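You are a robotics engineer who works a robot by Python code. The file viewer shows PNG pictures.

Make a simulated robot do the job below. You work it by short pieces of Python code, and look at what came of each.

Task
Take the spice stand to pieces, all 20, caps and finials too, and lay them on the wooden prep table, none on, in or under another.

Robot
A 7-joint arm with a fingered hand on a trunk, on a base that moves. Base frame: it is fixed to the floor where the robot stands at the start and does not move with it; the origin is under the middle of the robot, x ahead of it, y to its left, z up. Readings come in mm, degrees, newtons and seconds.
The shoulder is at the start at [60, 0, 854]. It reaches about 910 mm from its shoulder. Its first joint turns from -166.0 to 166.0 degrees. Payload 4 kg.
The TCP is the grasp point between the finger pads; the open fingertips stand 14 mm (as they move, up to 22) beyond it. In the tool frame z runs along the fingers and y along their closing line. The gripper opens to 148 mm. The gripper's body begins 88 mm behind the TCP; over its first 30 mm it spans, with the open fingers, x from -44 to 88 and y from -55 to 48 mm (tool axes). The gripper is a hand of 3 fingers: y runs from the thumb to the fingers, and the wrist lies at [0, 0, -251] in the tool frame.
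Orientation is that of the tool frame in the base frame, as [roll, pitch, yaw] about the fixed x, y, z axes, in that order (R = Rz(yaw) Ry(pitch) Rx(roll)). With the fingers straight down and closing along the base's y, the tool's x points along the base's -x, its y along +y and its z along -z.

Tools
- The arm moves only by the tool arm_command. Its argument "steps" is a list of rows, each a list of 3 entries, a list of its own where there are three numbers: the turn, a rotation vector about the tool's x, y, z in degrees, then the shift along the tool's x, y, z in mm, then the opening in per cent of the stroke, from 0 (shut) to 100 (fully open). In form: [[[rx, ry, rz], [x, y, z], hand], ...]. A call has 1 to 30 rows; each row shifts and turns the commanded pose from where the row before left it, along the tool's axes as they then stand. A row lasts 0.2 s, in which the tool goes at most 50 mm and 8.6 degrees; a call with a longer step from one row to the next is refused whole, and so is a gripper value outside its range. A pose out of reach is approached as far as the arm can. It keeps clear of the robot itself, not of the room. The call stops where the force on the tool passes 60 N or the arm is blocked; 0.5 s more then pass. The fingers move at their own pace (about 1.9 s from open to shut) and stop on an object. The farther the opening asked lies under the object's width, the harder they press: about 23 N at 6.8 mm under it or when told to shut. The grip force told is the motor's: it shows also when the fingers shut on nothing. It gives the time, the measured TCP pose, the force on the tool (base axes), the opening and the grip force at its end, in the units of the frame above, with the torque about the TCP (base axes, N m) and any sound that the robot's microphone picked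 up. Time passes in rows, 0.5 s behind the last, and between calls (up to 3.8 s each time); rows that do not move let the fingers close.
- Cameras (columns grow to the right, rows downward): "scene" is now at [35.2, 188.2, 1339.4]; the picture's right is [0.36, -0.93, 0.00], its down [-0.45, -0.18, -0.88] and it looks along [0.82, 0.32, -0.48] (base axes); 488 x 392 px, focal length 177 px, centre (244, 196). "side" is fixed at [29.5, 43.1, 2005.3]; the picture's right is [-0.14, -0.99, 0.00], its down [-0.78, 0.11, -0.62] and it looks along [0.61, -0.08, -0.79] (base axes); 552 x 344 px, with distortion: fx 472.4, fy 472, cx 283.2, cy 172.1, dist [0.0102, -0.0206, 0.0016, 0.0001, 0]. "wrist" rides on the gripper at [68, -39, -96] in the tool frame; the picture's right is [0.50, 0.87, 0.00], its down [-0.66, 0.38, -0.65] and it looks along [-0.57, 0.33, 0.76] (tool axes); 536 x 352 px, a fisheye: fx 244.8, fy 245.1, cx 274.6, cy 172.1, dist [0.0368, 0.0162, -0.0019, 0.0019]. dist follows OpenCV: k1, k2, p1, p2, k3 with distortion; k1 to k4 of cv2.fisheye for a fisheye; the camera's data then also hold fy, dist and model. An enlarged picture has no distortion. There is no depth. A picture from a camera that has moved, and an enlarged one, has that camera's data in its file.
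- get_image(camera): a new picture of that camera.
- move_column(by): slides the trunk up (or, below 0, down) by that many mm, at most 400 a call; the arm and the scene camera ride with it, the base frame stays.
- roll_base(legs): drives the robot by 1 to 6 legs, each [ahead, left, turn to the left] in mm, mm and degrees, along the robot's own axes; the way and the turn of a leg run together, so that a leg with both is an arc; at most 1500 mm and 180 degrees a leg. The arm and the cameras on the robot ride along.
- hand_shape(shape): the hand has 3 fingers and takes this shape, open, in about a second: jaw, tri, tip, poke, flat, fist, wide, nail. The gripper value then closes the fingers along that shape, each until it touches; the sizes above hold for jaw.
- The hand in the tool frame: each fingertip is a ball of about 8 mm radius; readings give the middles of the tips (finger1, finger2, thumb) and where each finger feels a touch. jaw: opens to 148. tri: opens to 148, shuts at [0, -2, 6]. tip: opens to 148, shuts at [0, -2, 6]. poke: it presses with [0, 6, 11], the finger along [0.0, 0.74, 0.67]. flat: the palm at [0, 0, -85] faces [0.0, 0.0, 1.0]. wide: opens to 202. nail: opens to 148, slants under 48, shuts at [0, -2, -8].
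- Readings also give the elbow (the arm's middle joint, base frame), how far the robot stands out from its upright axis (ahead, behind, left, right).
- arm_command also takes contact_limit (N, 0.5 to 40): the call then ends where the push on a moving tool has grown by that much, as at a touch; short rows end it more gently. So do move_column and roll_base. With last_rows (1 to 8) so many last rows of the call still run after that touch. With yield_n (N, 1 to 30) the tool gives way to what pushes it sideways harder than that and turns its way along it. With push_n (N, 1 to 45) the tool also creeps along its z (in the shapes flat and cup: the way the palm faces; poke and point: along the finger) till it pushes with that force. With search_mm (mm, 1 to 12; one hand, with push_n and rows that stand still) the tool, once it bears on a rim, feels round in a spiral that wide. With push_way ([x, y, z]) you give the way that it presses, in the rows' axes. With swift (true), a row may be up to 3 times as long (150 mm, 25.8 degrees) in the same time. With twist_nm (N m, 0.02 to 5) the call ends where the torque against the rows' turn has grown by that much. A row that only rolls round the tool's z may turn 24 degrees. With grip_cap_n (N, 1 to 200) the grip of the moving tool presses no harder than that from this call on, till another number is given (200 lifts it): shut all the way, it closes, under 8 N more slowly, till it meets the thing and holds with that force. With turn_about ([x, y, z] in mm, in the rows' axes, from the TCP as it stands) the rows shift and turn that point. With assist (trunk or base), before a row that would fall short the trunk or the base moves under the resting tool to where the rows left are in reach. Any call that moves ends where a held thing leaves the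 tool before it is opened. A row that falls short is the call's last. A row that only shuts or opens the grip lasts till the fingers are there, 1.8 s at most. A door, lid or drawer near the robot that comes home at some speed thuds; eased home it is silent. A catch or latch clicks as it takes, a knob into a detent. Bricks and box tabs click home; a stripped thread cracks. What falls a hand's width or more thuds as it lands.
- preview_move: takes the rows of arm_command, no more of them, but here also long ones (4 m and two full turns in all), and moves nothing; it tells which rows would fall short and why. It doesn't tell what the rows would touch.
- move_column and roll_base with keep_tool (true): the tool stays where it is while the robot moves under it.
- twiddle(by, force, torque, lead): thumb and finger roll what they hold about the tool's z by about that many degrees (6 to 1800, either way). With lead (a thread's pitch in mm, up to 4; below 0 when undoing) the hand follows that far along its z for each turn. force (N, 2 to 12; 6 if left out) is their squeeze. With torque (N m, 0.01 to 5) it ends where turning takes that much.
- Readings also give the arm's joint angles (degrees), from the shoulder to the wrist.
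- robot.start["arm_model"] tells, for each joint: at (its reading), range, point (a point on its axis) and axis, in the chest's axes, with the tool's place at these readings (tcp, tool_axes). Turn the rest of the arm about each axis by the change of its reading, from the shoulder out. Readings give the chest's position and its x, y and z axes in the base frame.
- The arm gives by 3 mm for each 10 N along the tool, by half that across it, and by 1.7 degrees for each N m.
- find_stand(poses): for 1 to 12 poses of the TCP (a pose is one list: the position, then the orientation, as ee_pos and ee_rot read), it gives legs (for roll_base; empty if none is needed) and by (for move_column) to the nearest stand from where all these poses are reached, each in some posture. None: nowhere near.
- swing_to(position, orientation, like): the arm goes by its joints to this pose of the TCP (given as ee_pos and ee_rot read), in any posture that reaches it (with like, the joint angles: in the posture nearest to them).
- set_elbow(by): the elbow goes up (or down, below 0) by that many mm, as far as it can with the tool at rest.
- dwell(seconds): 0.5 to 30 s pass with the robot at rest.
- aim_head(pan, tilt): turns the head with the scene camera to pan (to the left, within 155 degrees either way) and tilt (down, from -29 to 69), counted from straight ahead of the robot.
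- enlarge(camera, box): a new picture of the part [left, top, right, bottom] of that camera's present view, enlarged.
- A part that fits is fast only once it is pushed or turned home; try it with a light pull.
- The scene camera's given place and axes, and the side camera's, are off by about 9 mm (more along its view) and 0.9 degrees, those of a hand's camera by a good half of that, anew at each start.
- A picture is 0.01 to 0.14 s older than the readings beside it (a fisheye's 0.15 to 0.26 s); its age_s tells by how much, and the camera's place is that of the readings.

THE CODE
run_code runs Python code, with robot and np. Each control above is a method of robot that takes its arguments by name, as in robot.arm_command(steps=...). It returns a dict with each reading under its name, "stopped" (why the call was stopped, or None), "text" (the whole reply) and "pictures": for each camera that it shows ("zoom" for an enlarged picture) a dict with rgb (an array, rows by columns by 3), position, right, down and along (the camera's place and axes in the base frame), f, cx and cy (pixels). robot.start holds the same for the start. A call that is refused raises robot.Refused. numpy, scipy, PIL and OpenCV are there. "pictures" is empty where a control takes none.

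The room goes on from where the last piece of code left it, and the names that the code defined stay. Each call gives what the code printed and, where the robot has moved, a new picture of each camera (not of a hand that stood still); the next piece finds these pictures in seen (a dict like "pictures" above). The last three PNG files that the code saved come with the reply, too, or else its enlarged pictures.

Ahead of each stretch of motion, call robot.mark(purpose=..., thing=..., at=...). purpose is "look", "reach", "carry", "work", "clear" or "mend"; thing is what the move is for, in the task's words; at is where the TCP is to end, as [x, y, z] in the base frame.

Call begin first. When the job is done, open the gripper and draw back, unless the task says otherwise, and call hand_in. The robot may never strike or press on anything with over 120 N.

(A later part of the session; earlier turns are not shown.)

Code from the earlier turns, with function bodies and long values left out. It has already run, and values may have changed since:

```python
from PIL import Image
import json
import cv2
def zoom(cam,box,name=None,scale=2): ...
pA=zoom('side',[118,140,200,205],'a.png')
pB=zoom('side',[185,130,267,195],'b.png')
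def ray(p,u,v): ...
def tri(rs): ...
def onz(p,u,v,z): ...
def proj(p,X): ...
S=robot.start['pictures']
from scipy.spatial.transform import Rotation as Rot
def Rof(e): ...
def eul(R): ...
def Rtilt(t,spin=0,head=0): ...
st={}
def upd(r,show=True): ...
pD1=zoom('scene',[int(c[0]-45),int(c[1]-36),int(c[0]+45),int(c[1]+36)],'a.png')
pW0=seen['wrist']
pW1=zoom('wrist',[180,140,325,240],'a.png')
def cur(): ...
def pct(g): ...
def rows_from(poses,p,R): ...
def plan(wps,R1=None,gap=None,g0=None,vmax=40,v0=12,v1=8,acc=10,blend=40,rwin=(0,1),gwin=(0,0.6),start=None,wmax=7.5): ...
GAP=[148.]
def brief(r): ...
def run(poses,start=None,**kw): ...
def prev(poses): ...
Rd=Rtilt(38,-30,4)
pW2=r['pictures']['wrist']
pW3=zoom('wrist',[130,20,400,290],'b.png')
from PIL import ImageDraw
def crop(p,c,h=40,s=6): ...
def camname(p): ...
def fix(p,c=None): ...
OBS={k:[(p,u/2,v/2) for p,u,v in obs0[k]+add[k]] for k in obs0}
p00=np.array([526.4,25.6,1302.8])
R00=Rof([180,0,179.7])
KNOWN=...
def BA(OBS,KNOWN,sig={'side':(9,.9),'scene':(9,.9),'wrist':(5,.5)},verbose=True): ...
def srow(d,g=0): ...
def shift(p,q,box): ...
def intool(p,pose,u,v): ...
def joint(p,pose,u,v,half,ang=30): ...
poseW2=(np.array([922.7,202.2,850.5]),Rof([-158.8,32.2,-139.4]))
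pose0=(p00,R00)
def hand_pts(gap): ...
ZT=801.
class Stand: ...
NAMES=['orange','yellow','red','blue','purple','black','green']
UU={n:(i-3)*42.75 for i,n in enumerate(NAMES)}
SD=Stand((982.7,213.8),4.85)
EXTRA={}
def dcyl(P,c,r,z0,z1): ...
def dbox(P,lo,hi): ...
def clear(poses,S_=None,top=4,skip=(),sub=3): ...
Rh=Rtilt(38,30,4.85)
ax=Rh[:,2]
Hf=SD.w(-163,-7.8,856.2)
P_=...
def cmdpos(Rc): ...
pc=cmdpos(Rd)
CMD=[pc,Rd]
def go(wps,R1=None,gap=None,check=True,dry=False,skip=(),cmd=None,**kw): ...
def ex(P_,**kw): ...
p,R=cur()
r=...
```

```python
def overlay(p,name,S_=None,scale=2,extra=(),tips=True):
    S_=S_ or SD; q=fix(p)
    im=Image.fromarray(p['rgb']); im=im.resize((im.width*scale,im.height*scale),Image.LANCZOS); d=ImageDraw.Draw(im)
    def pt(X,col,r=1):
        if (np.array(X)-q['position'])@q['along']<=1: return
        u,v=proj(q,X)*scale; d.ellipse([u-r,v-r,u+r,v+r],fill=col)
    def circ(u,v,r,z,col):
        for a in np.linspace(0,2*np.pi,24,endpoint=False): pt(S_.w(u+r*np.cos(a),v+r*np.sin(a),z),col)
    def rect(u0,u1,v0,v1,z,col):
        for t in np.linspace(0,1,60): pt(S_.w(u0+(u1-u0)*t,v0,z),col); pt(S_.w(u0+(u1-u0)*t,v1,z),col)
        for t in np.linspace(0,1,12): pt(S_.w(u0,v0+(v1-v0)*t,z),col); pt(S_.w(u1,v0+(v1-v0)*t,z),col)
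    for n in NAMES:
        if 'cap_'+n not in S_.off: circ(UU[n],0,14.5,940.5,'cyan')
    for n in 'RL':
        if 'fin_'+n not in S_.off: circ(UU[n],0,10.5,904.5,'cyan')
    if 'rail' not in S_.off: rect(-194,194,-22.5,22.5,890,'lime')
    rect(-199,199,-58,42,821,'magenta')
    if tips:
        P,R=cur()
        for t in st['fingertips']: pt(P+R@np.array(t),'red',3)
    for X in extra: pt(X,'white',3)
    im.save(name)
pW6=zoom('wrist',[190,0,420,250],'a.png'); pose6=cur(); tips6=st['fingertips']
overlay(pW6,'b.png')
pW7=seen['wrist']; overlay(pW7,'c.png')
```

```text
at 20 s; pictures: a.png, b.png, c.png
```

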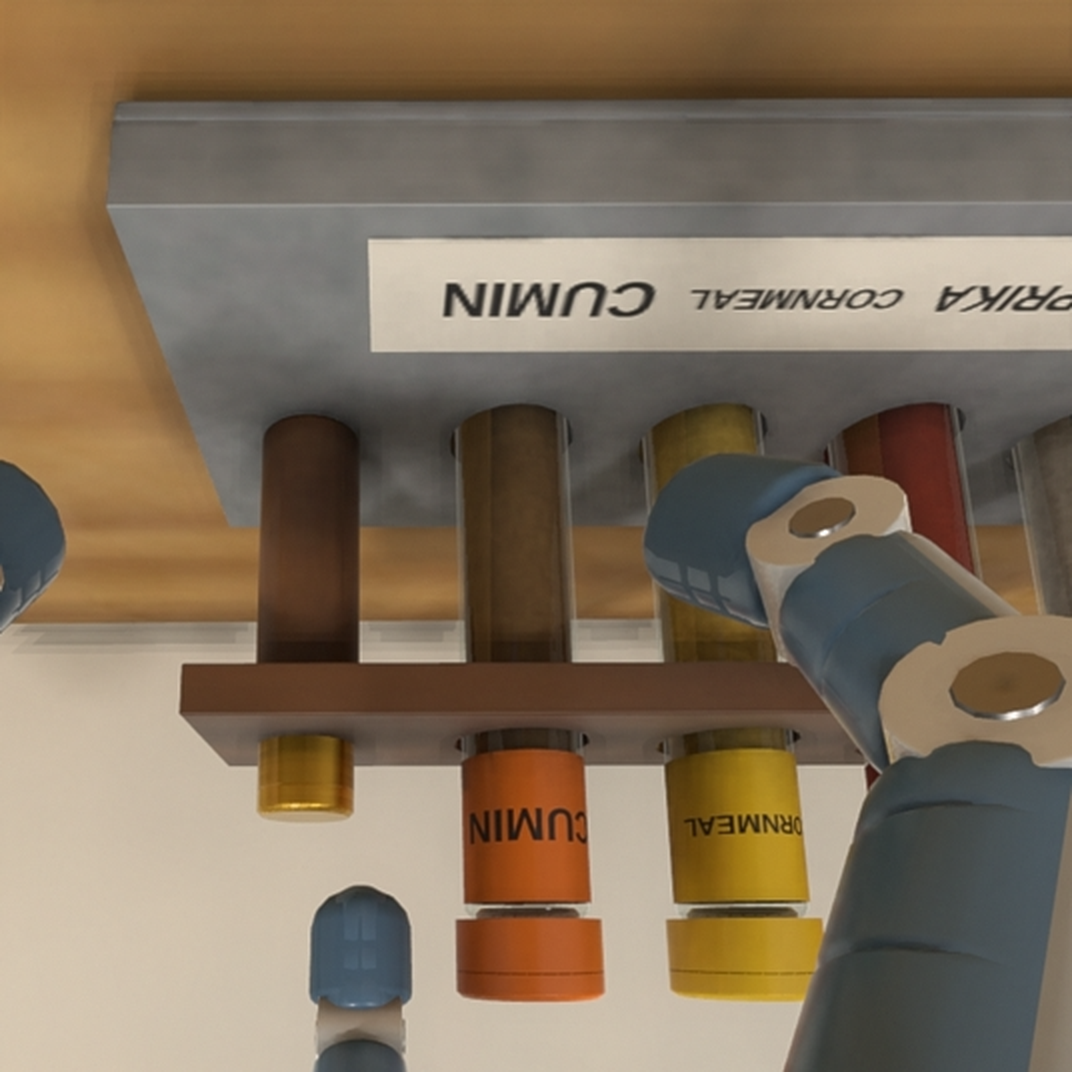

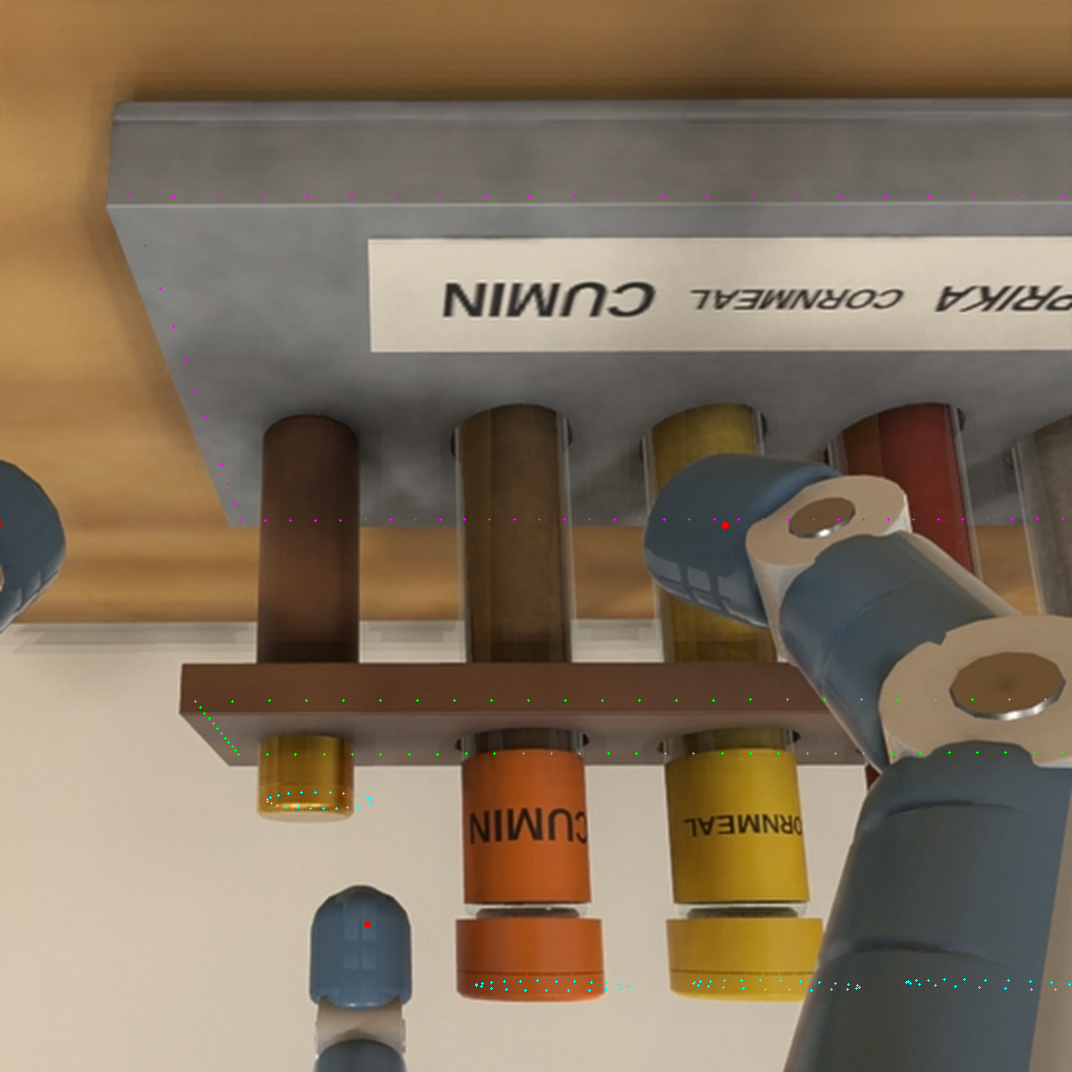

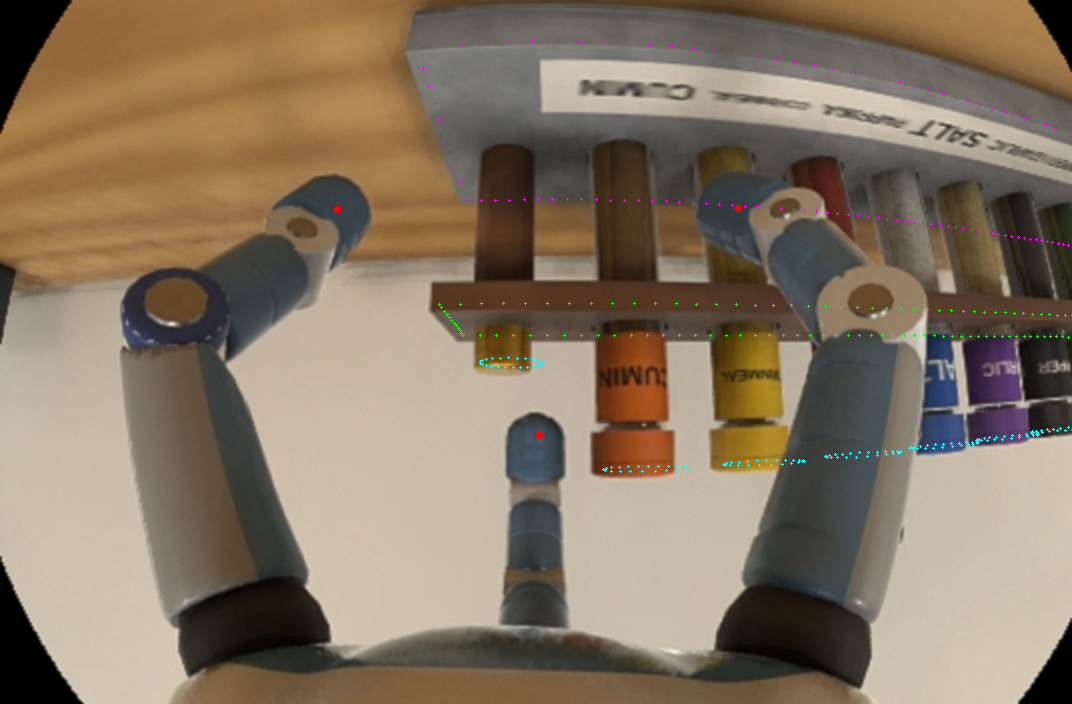

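```python
for k,(u,v) in dict(baseFRt=(107,206),baseFRb=(116,102),railFR=(179,712),railBR=(229,765),finR=(305,813),orange=(531,994),yellow=(742,993)).items(): OBS[k].append((pW6,u/2,v/2))
OBS['baseBR']=[(pW1,108/2,430/2),(pW6,229/2,527/2)]
OBS['railFRb']=[(pW1,114/2,430/2),(pW6,182/2,664/2)]
for t,uv in ((tips6[1],(360/2,931/2)),(tips6[0],(712/2,522/2))): KNOWN.append((pW6,pose6[0]+pose6[1]@np.array(t),uv))
KNOWN.append((pW7,pose6[0]+pose6[1]@np.array(tips6[2]),(335/2,210/2)))
P3=BA(OBS,KNOWN,verbose=False)
for k in P3: print(k,SD.l(P3[k]))
```

```text
side [-1.22, 1.32, -3.37, 0.08, -0.32, -0.21]
scene [-1.35, -1.71, 13.3, 0.49, 0.21, -0.33]
wrist [4.08, 3.93, -2.41, 0.07, 0.41, 0.06]
finL [171.9  -3.  906.1]
green [126.8  -0.8 941.4]
black [ 83.9  -1.2 941.8]
purple [ 41.6  -0.3 940.4]
blue [ -1.8  -0.5 941.7]
red [-44.2  -0.4 941.3]
yellow [-87.6   0.8 941.3]
orange [-130.7   -0.3  941.6]
finR [-175.5   -0.2  906. ]
railBL [192.9  23.2 890. ]
railFL [192.9 -23.  889.5]
railBR [-196.2   23.5  891.5]
railFR [-196.4  -22.5  891. ]
baseFLt [197.2 -62.4 820.9]
baseFLb [197.9 -61.8 801.7]
baseFRt [-200.9  -61.9  822.7]
baseFRb [-201.1  -60.7  802.8]
T [-14.9 -40.2 819.9]
P [-28.  -41.7 821.1]
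baseBR [-201.3   38.3  823.3]
railFRb [-196.8  -21.2  881.5]
at 20 s; pictures: none, as the robot has not moved
```

```python
SD.set(SD.w(-1.9,0,0),4.85); ZT=802.
sag=np.array([2.0,0.6,0.8])
Hf=SD.w(-162,-7.3,857.2)
robot.mark(purpose='reach',thing='spice stand rail',at=list(Hf))
r=go([Hf+sag],Rh,96,vmax=5,v0=5,v1=4,cmd=dict(contact_limit=5))
if not r['stopped']:
    piv=SD.w(85,-12,0); H0=CMD[0].copy()
    def arc(th):
        Q=Rot.from_euler('z',th,degrees=True).as_matrix(); return (piv+Q@(H0-piv),Q@Rh,96)
    robot.mark(purpose='work',thing='spice stand',at=list(arc(-50)[0]))
    r=ex([arc(-t) for t in np.arange(1,6)*1.1],contact_limit=18)
    print(r['text'])
    qA=zoom('side',[118,140,200,205],'a.png'); print(shift(pA,qA,(85,110,170,200)))
```

```text
clear: [('rail', (5.6, 'f2', 6.7)), ('base', (7.0, 'f1', 10.0)), ('tube_orange', (7.1, 'f1', 10.0)), ('cap_orange', (7.7, 'f2', 6.7))]
t 22.6 pos [990.7, 50.3, 856.4] rot [158.7, 32.5, 148.2] F [-0.3, -0.1, 0.0] M [-0.01, -0.02, 0.01] gap 95.6 grip 0.0 stop None
    joints allow a turn about the tool's z of: [280.0, -110.0]
    cmd [991.3  50.5 858. ] meas-cmd [-0.6 -0.2 -1.6] [-0.2 -0.2 -0.4] J [0.8, 69.1, -23.9, 46.3, 49.5, 35.2, -100.4]
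t 24.1 pos [967.1, 50.1, 856.3] rot [158.6, 31.9, 143.0] F [6.1, 0.1, -0.7] M [-0.01, 0.18, -0.01] gap 99.6 grip 0.1 stop None
    touch: [-, [-50.8, 30.0, -3.5], -] | joints allow a turn about the tool's z of: [280.0, -130.0]
    cmd [967.7  49.  858. ] meas-cmd [-0.6  1.1 -1.7] [ 0.2  0.2 -0.1] J [-3.1, 63.5, -25.9, 58.9, 52.9, 29.6, -100.6]
time: 24.1
ee_pos: [967.1, 50.1, 856.3]
ee_rot: [158.6, 31.9, 143.0]
wrist_force: [6.1, 0.1, -0.7]
moment: [-0.01, 0.18, -0.01]
finger_gap: 99.6
gripper_force: 0.1
shape: jaw
fingertips: [[48.3, 28.2, 5.6], [-52.9, 31.4, 6.0], [-0.2, -56.1, 6.1]]
touch: [-, [-50.8, 30.0, -3.5], -]
joint angles: [-3.1, 63.5, -25.9, 58.9, 52.9, 29.6, -100.6]
elbow: [527.3, 149.6, 1171.6]
joints allow a turn about the tool's z of: [280.0, -130.0]
trunk travel left (down, up): [-489.0, 101.0]
robot x, y, heading: [153.8, 150.7, -0.1]
stands out: [879.0, 338.0, 323.0, 312.0]
chest position: [150.7, 149.3, 1053.3]
chest axes: [[1.0, -0.0033, -0.0006], [0.0033, 1.0, -0.0001], [0.0006, 0.0001, 1.0]]
head pan, tilt: [-11.9, 48.0]
(1, 12, 0.82)
at 24 s; pictures: scene, wrist, side, a.png
```

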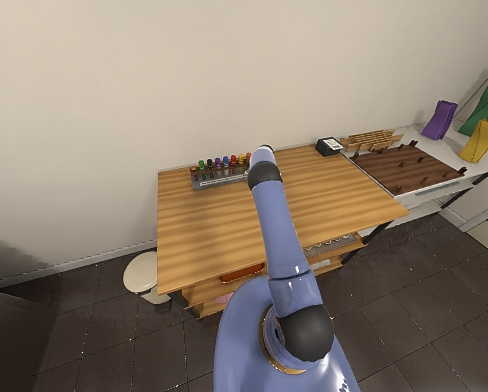

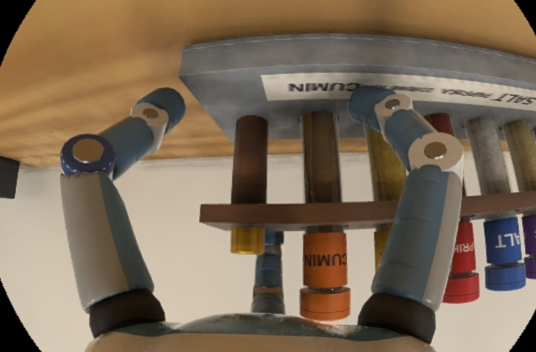

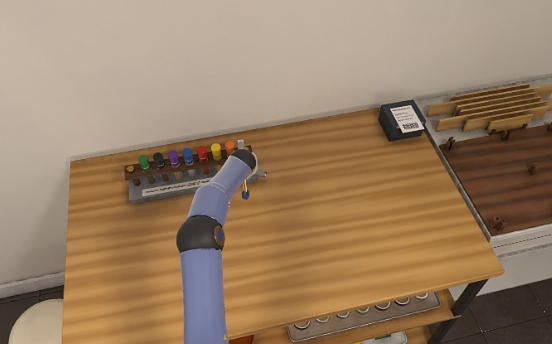

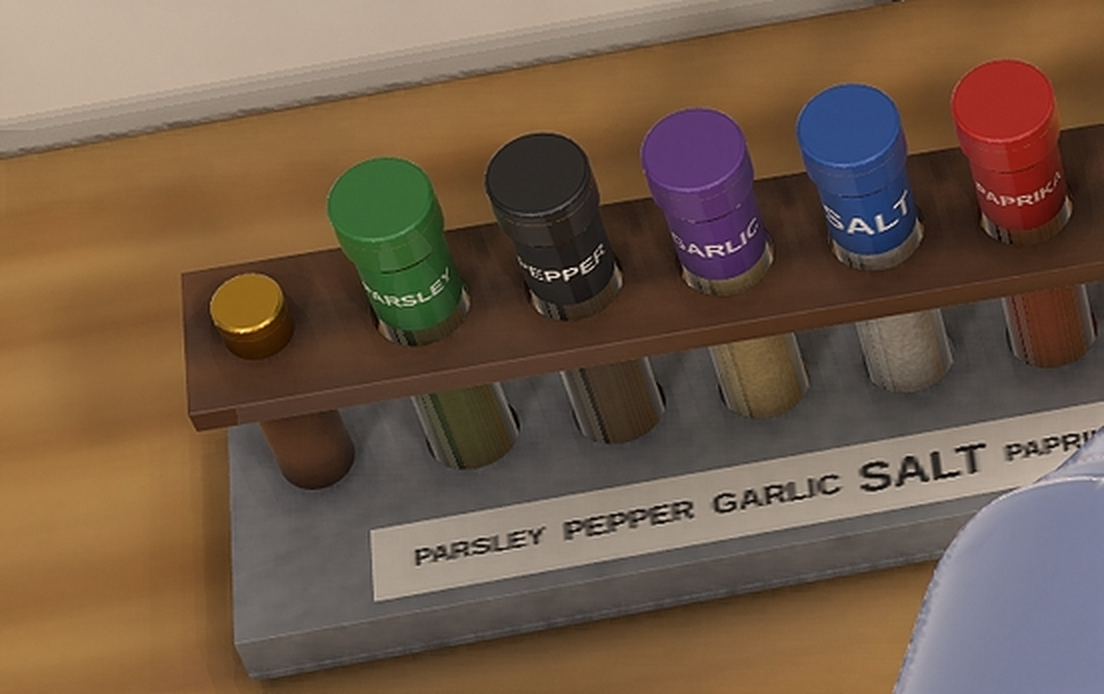

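```python
qB=zoom('side',[185,130,267,195],'a.png')
pW8=zoom('wrist',[160,20,420,330]); overlay(pW8,'b.png')
overlay(seen['wrist'],'c.png')
```

```text
at 25 s; pictures: a.png, b.png, c.png
```

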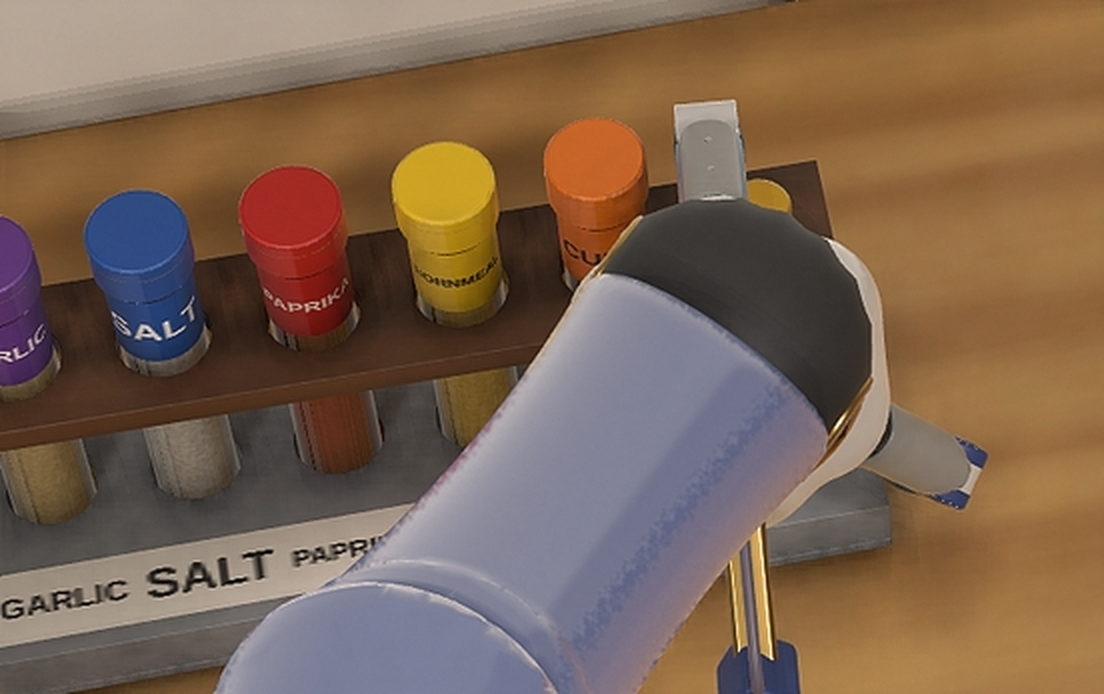

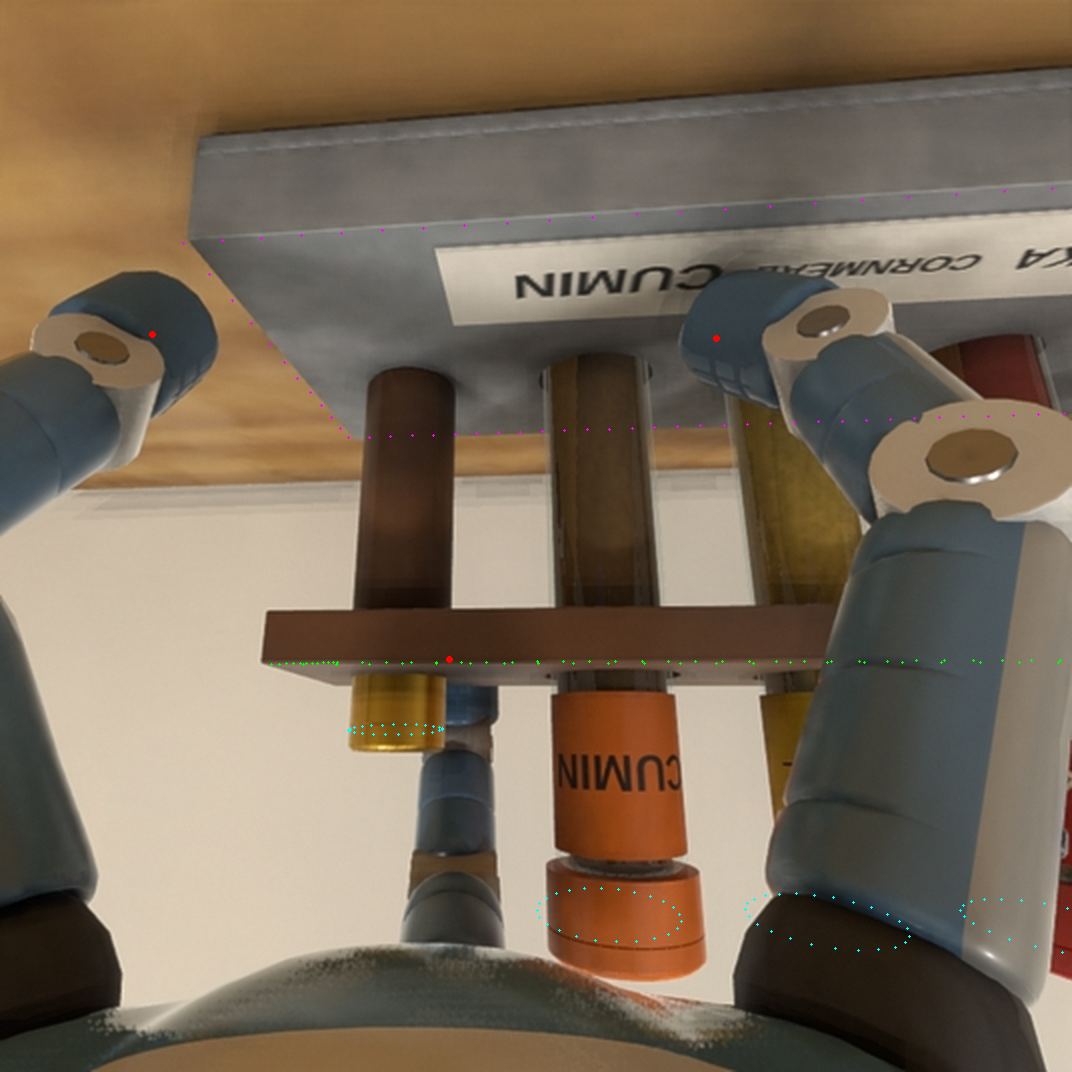

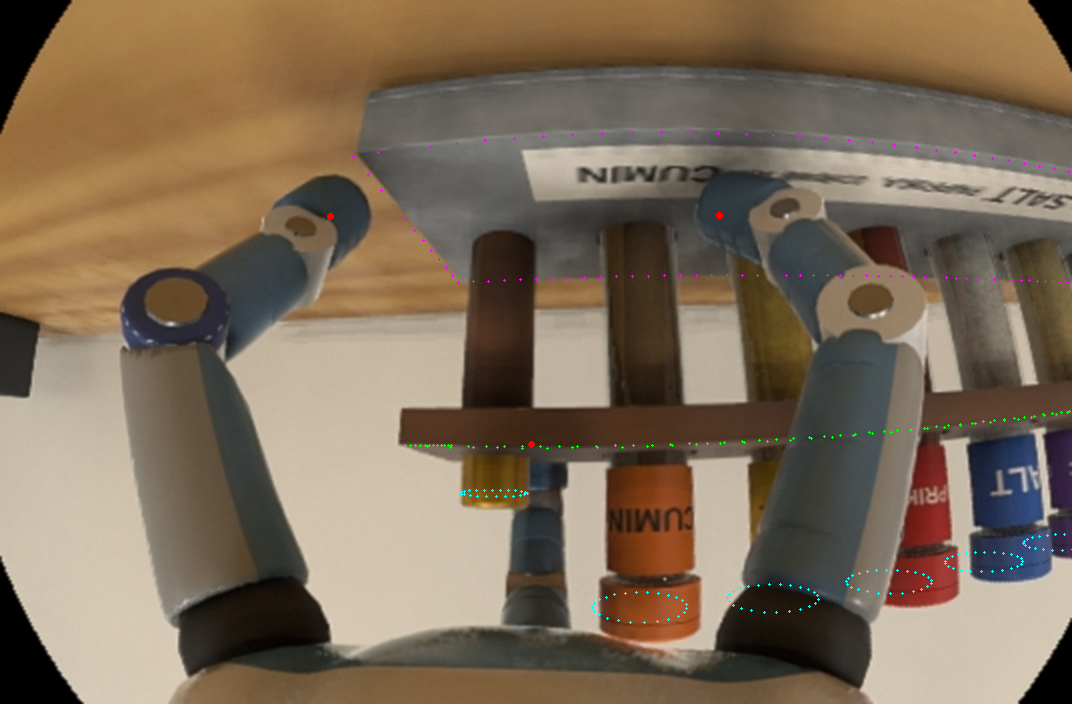

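```python
def sshift(p,q,box):
    x0,y0,x1,y1=box
    a=cv2.cvtColor(p['rgb'],cv2.COLOR_RGB2GRAY).astype(np.float32); b=cv2.cvtColor(q['rgb'],cv2.COLOR_RGB2GRAY).astype(np.float32)
    a=cv2.resize(a,None,fx=3,fy=3,interpolation=cv2.INTER_CUBIC); b=cv2.resize(b,None,fx=3,fy=3,interpolation=cv2.INTER_CUBIC)
    m=cv2.matchTemplate(b,a[3*y0:3*y1,3*x0:3*x1],cv2.TM_CCOEFF_NORMED); _,mx,_,l=cv2.minMaxLoc(m); return round(l[0]/3-x0,1),round(l[1]/3-y0,1),round(mx,2)
def lean():
    qA=zoom('side',[118,140,200,205]); qB=zoom('side',[185,130,267,195],'a.png')
    print('finL',sshift(pA,qA,(100,122,150,172)),'yellowcap',sshift(pB,qB,(188,52,250,105)),'baseL',sshift(pA,qA,(105,260,260,345)),'baseR',sshift(pB,qB,(425,248,460,280)))
lean()
r=ex([arc(-6.0),arc(-6.5)],contact_limit=5); lean()
pW9=zoom('wrist',[160,20,420,330]); overlay(pW9,'b.png')
```

```text
finL (1.0, 12.7, 0.88) yellowcap (3.3, 15.7, 0.9) baseL (0.0, 0.0, 0.98) baseR (-176.0, -197.7, 0.72)
t 25.4 pos [964.5, 49.5, 857.0] rot [158.9, 32.3, 142.4] F [10.9, 1.2, 0.8] M [-0.04, 0.3, 0.07] gap 97.9 grip 0.0 stop None
    touch: [-, [-50.6, 28.1, -3.7], -] | joints allow a turn about the tool's z of: [280.0, -140.0]
    cmd [963.4  48.9 858. ] meas-cmd [ 1.1  0.6 -1. ] [-0.2  0.1  0.2] J [-3.8, 62.8, -26.2, 60.4, 52.8, 28.5, -100.2]
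finL (1.7, 13.0, 0.88) yellowcap (9.3, 21.3, 0.9) baseL (0.0, 0.3, 0.97) baseR (-105.7, -132.3, 0.72)
at 26 s; pictures: scene, wrist, side, a.png, b.png
```

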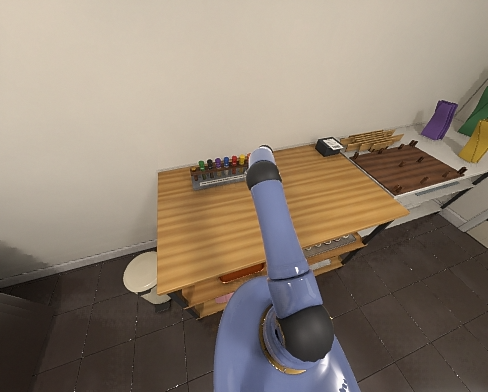

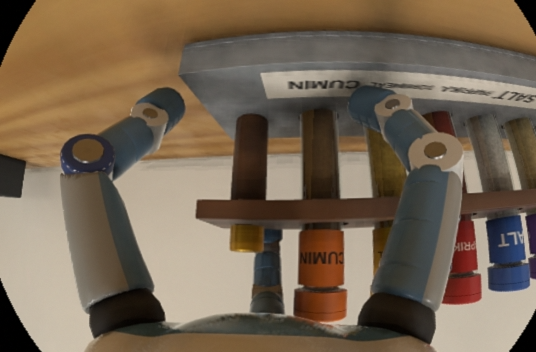

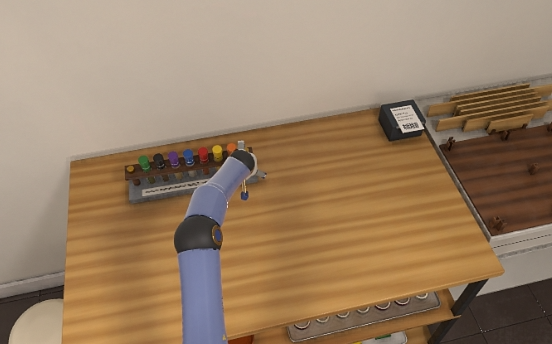

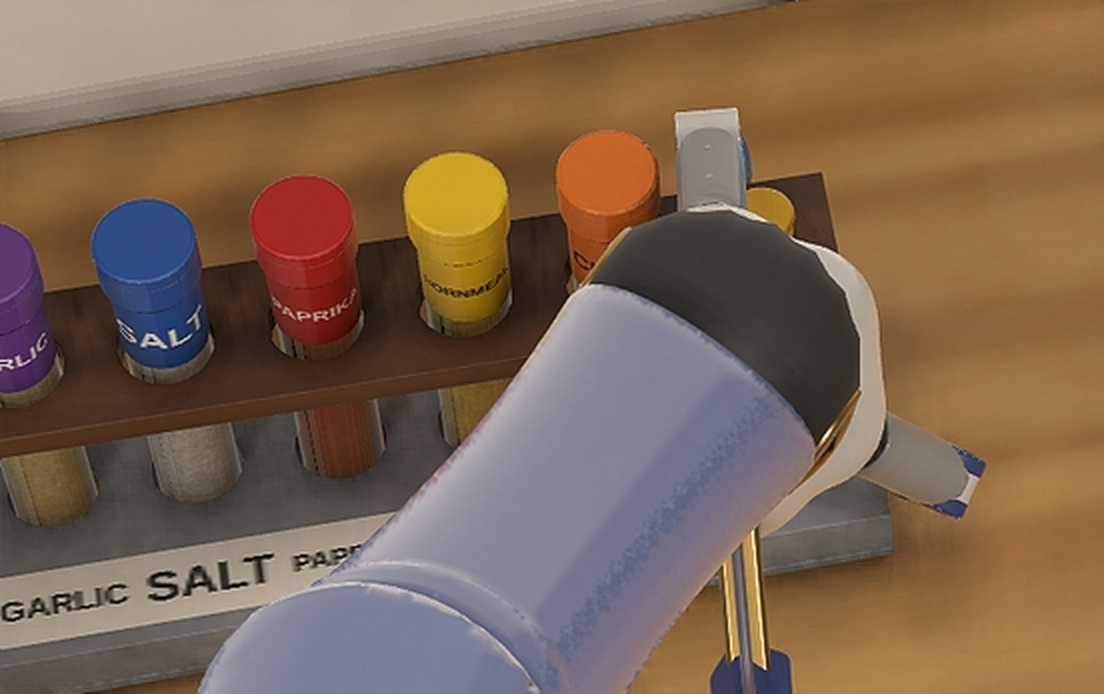

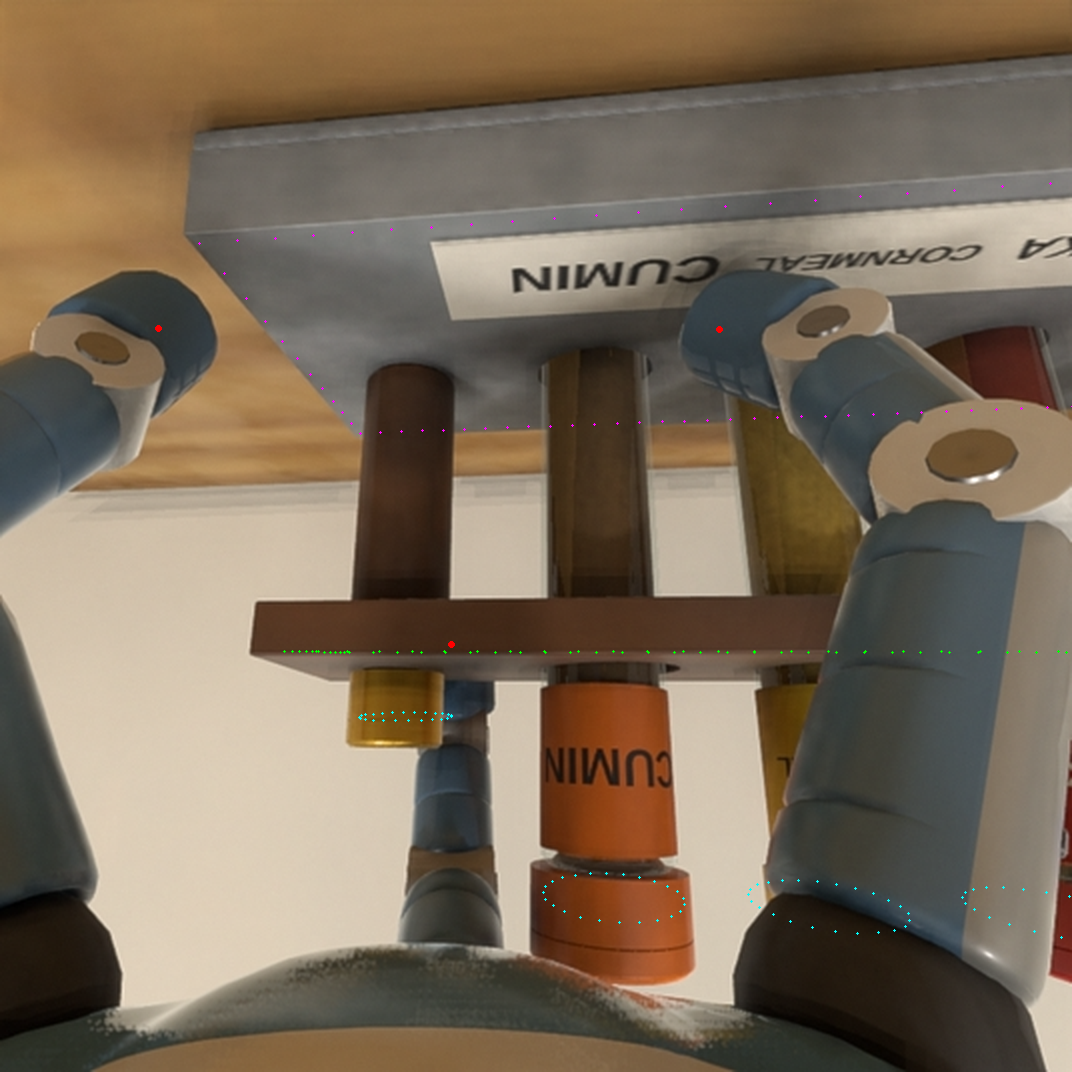

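```python
cor=np.array([[199,50],[199,-50],[-199,50],[-199,-50.]])
for uc in (199,190,180,170,160):
    rr=cor-[uc,0]; t=np.c_[-rr[:,1],rr[:,0]]/np.linalg.norm(rr,axis=1)[:,None]; F=t.sum(0)/4; M=(cor[:,0]*t[:,1]-cor[:,1]*t[:,0]).sum()/4
    print(uc,np.round(F,2).tolist(),'line of force at u',round(M/F[1]))
piv=SD.w(195,-12,0)
tipT=np.array([-50.6,29,0.]); C0=CMD[0]+CMD[1]@tipT; R0h=CMD[1].copy()
def Rz(a): return Rot.from_euler('z',a,degrees=True).as_matrix()
def arc(th):
    C=piv+Rz(th)@(C0-piv); R=Rz(th+min(5.0,-th*0.5))@R0h
    return (C-R@tipT,R,96)
robot.mark(purpose='work',thing='spice stand',at=list(arc(-41.5)[0]))
r=ex([arc(-t) for t in np.arange(1,13)*0.8],contact_limit=9); print(st.get('touch'))
pS=zoom('side',[110,120,290,240],'a.png')
pW9=zoom('wrist',[160,20,420,330],'b.png')
```

```text
199 [0.0, -0.5] line of force at u -256
190 [0.0, -0.41] line of force at u -354
180 [0.0, -0.32] line of force at u -505
170 [0.0, -0.24] line of force at u -709
160 [0.0, -0.19] line of force at u -974
t 29.5 pos [904.5, 48.3, 858.0] rot [158.9, 32.2, 137.1] F [9.6, -1.7, 2.3] M [0.04, 0.26, -0.03] gap 96.2 grip 0.1 stop None
    touch: [-, [-46.1, 27.1, -3.0], -] | joints allow a turn about the tool's z of: [290.0, -160.0]
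    cmd [903.2  48.6 858. ] meas-cmd [ 1.3 -0.3  0. ] [-0.1  0.2 -0.3] J [-4.6, 51.6, -20.7, 81.5, 55.9, 16.6, -106.4]
[None, [-46.1, 27.1, -3.0], None]
at 30 s; pictures: scene, wrist, side, a.png, b.png
```

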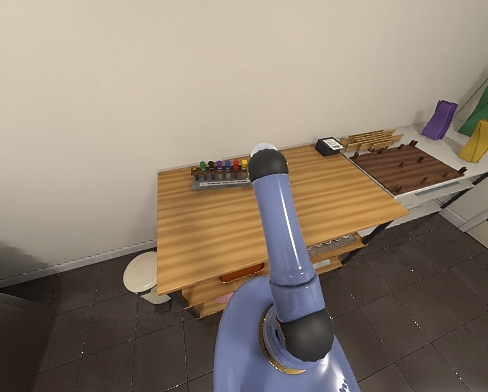

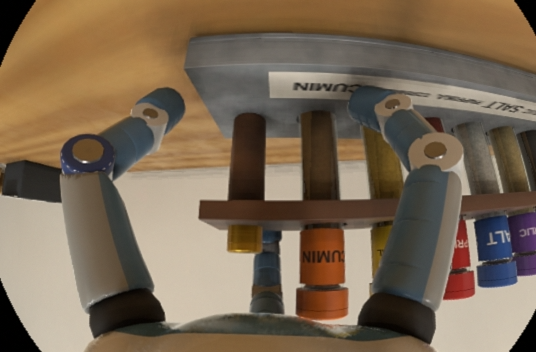

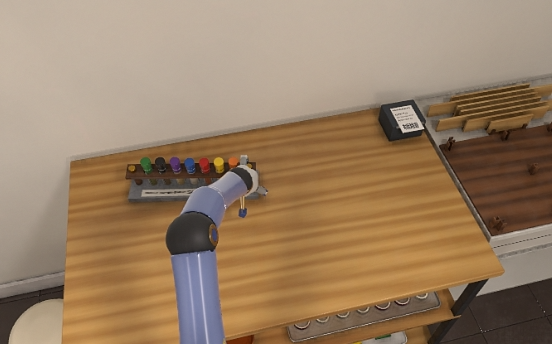

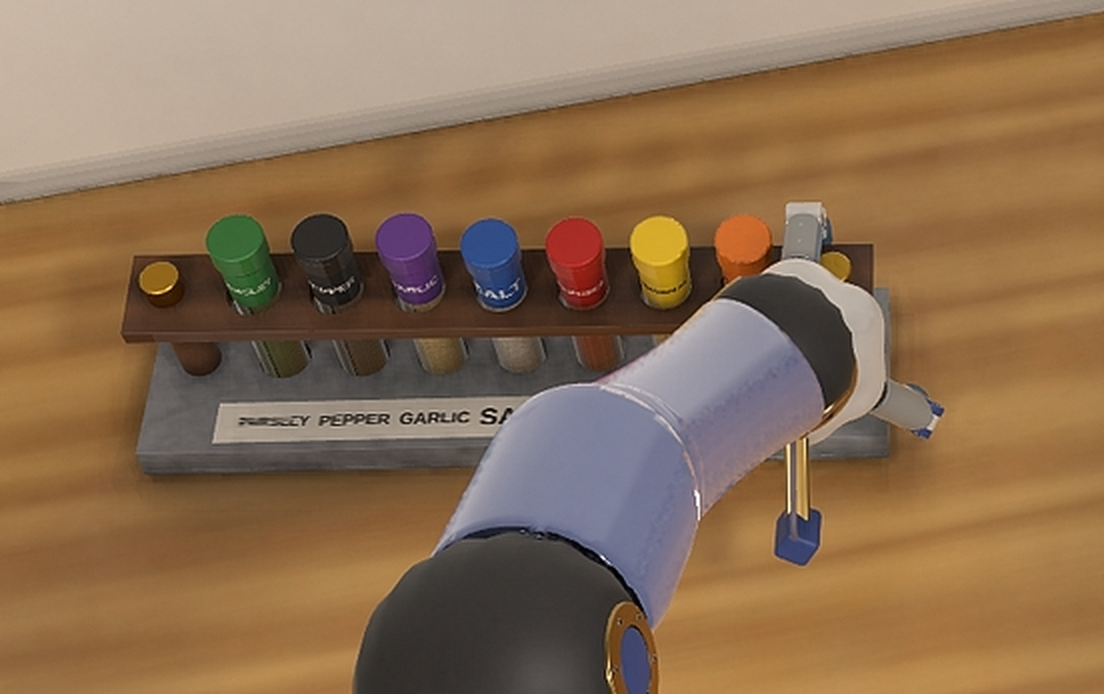

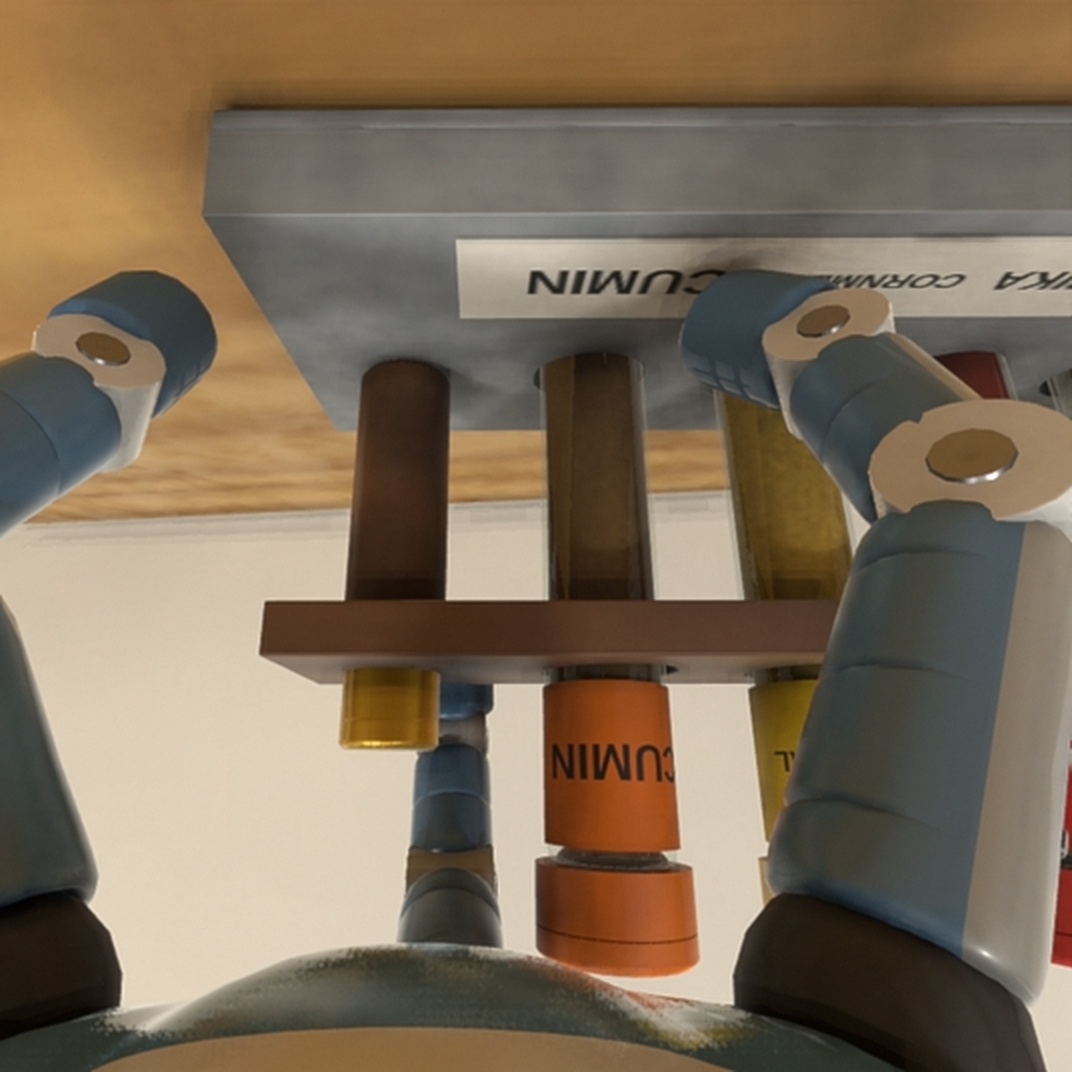

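```python
ths=np.r_[10.4,11.6,np.arange(13,40.5,1.5),41,41.5]
P_=[arc(-t) for t in ths]
print(robot.preview_move(steps=rows_from(P_,*CMD))['text'])
r=ex(P_[:11]); print(st.get('touch'))
ok=(not r['stopped']) and st.get('touch') and np.hypot(*r['wrist_force'][:2])<16 and np.hypot(*r['wrist_force'][:2])>5 and 'touch' in r
if ok: r=ex(P_[11:])
pS=zoom('side',[110,130,300,290],'a.png')
pW9=zoom('wrist',[160,20,420,330],'b.png')
```

```text
every row is in reach
fingertips at the last pose, as now bent (base frame): [[738.0, 181.0, 835.0], [759.0, 101.0, 887.0], [678.0, 105.0, 835.0]]
t 32.2 pos [812.2, 73.4, 858.9] rot [158.6, 31.9, 121.6] F [8.3, -5.0, 3.1] M [0.15, 0.17, -0.06] gap 96.3 grip 0.0 stop None
    touch: [-, [-47.0, 27.0, -2.5], -] | joints allow a turn about the tool's z of: [360.0, -300.0] | heard: pop
    cmd [810.3  74.9 858. ] meas-cmd [ 1.9 -1.5  0.9] [ 0.3  0.1 -0.5] J [-18.3, 41.4, -26.6, 105.2, 62.2, 2.6, -96.2]
[None, [-47.0, 27.0, -2.5], None]
t 35.0 pos [725.3, 126.9, 857.1] rot [158.5, 32.1, 104.9] F [7.8, -7.7, 3.6] M [0.2, 0.12, -0.08] gap 95.9 grip 0.0 stop None
    touch: [-, [-45.9, 27.1, -3.1], -] | joints allow a turn about the tool's z of: [240.0, -240.0]
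    cmd [722.4 129.4 858. ] meas-cmd [ 2.9 -2.5 -0.9] [ 0.2 -0.1 -0.6] J [-59.3, 53.5, -62.2, 118.6, 70.7, 14.2, -68.0]
at 35 s; pictures: scene, wrist, side, a.png, b.png
```

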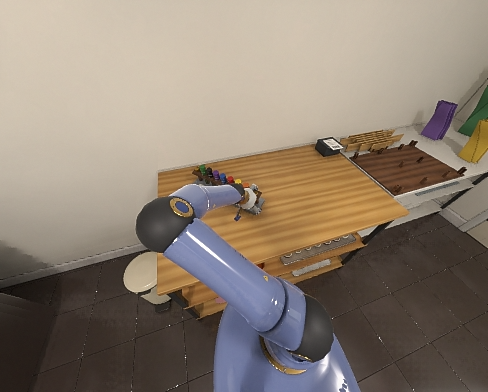

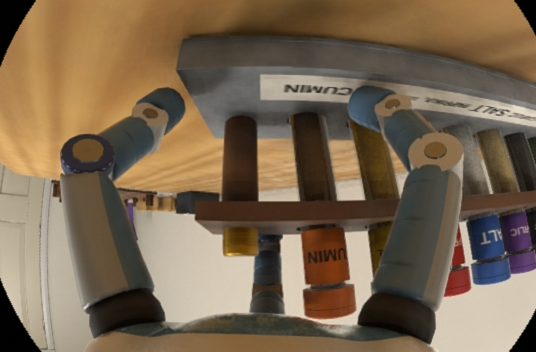

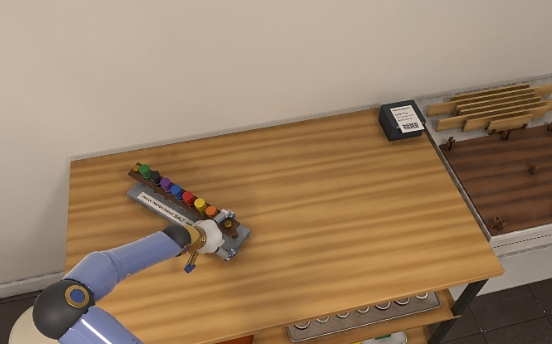

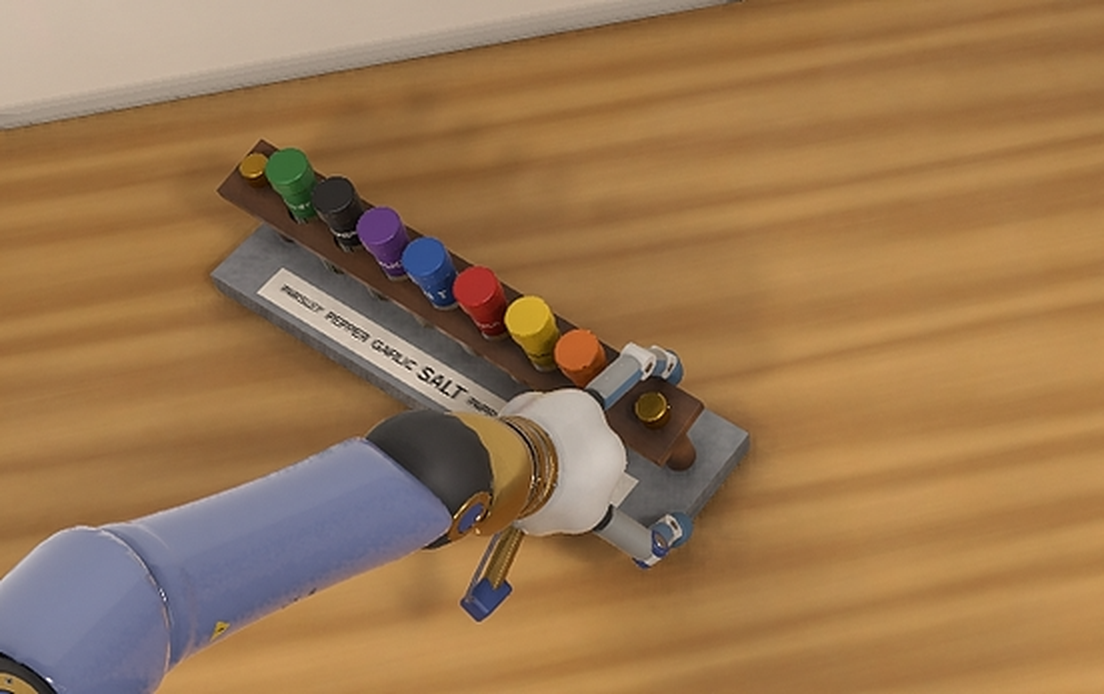

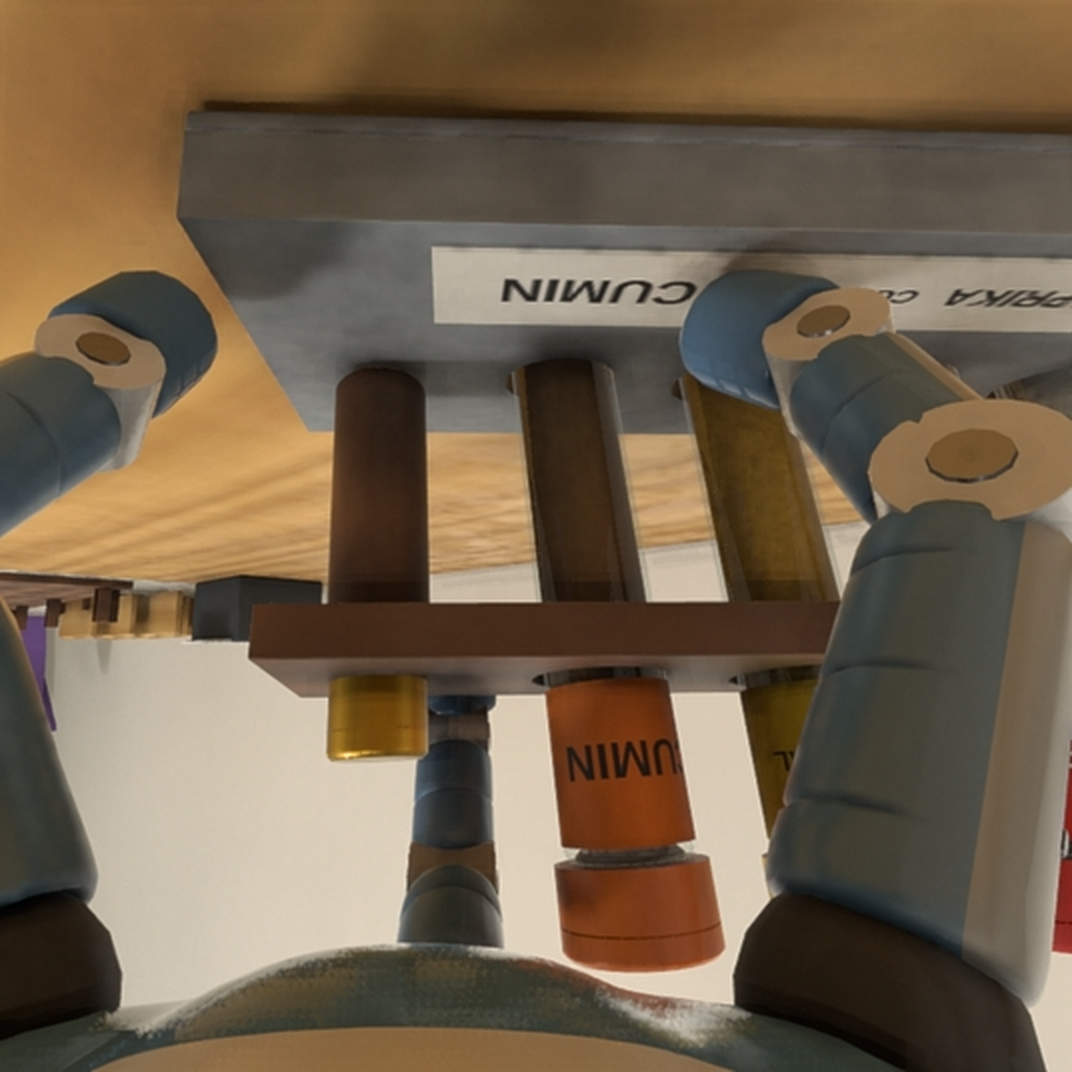

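```python
pW10=zoom('wrist',[195,85,345,275],'a.png')
z1=zoom('side',[120,152,200,222],'b.png')
z2=zoom('scene',[185,155,275,225],'c.png')
print(st['joint angles'],st['elbow'])
```

```text
[-59.3, 53.5, -62.2, 118.6, 70.7, 14.2, -68.0] [381.9, 371.8, 1239.1]
at 35 s; pictures: a.png, b.png, c.png
```

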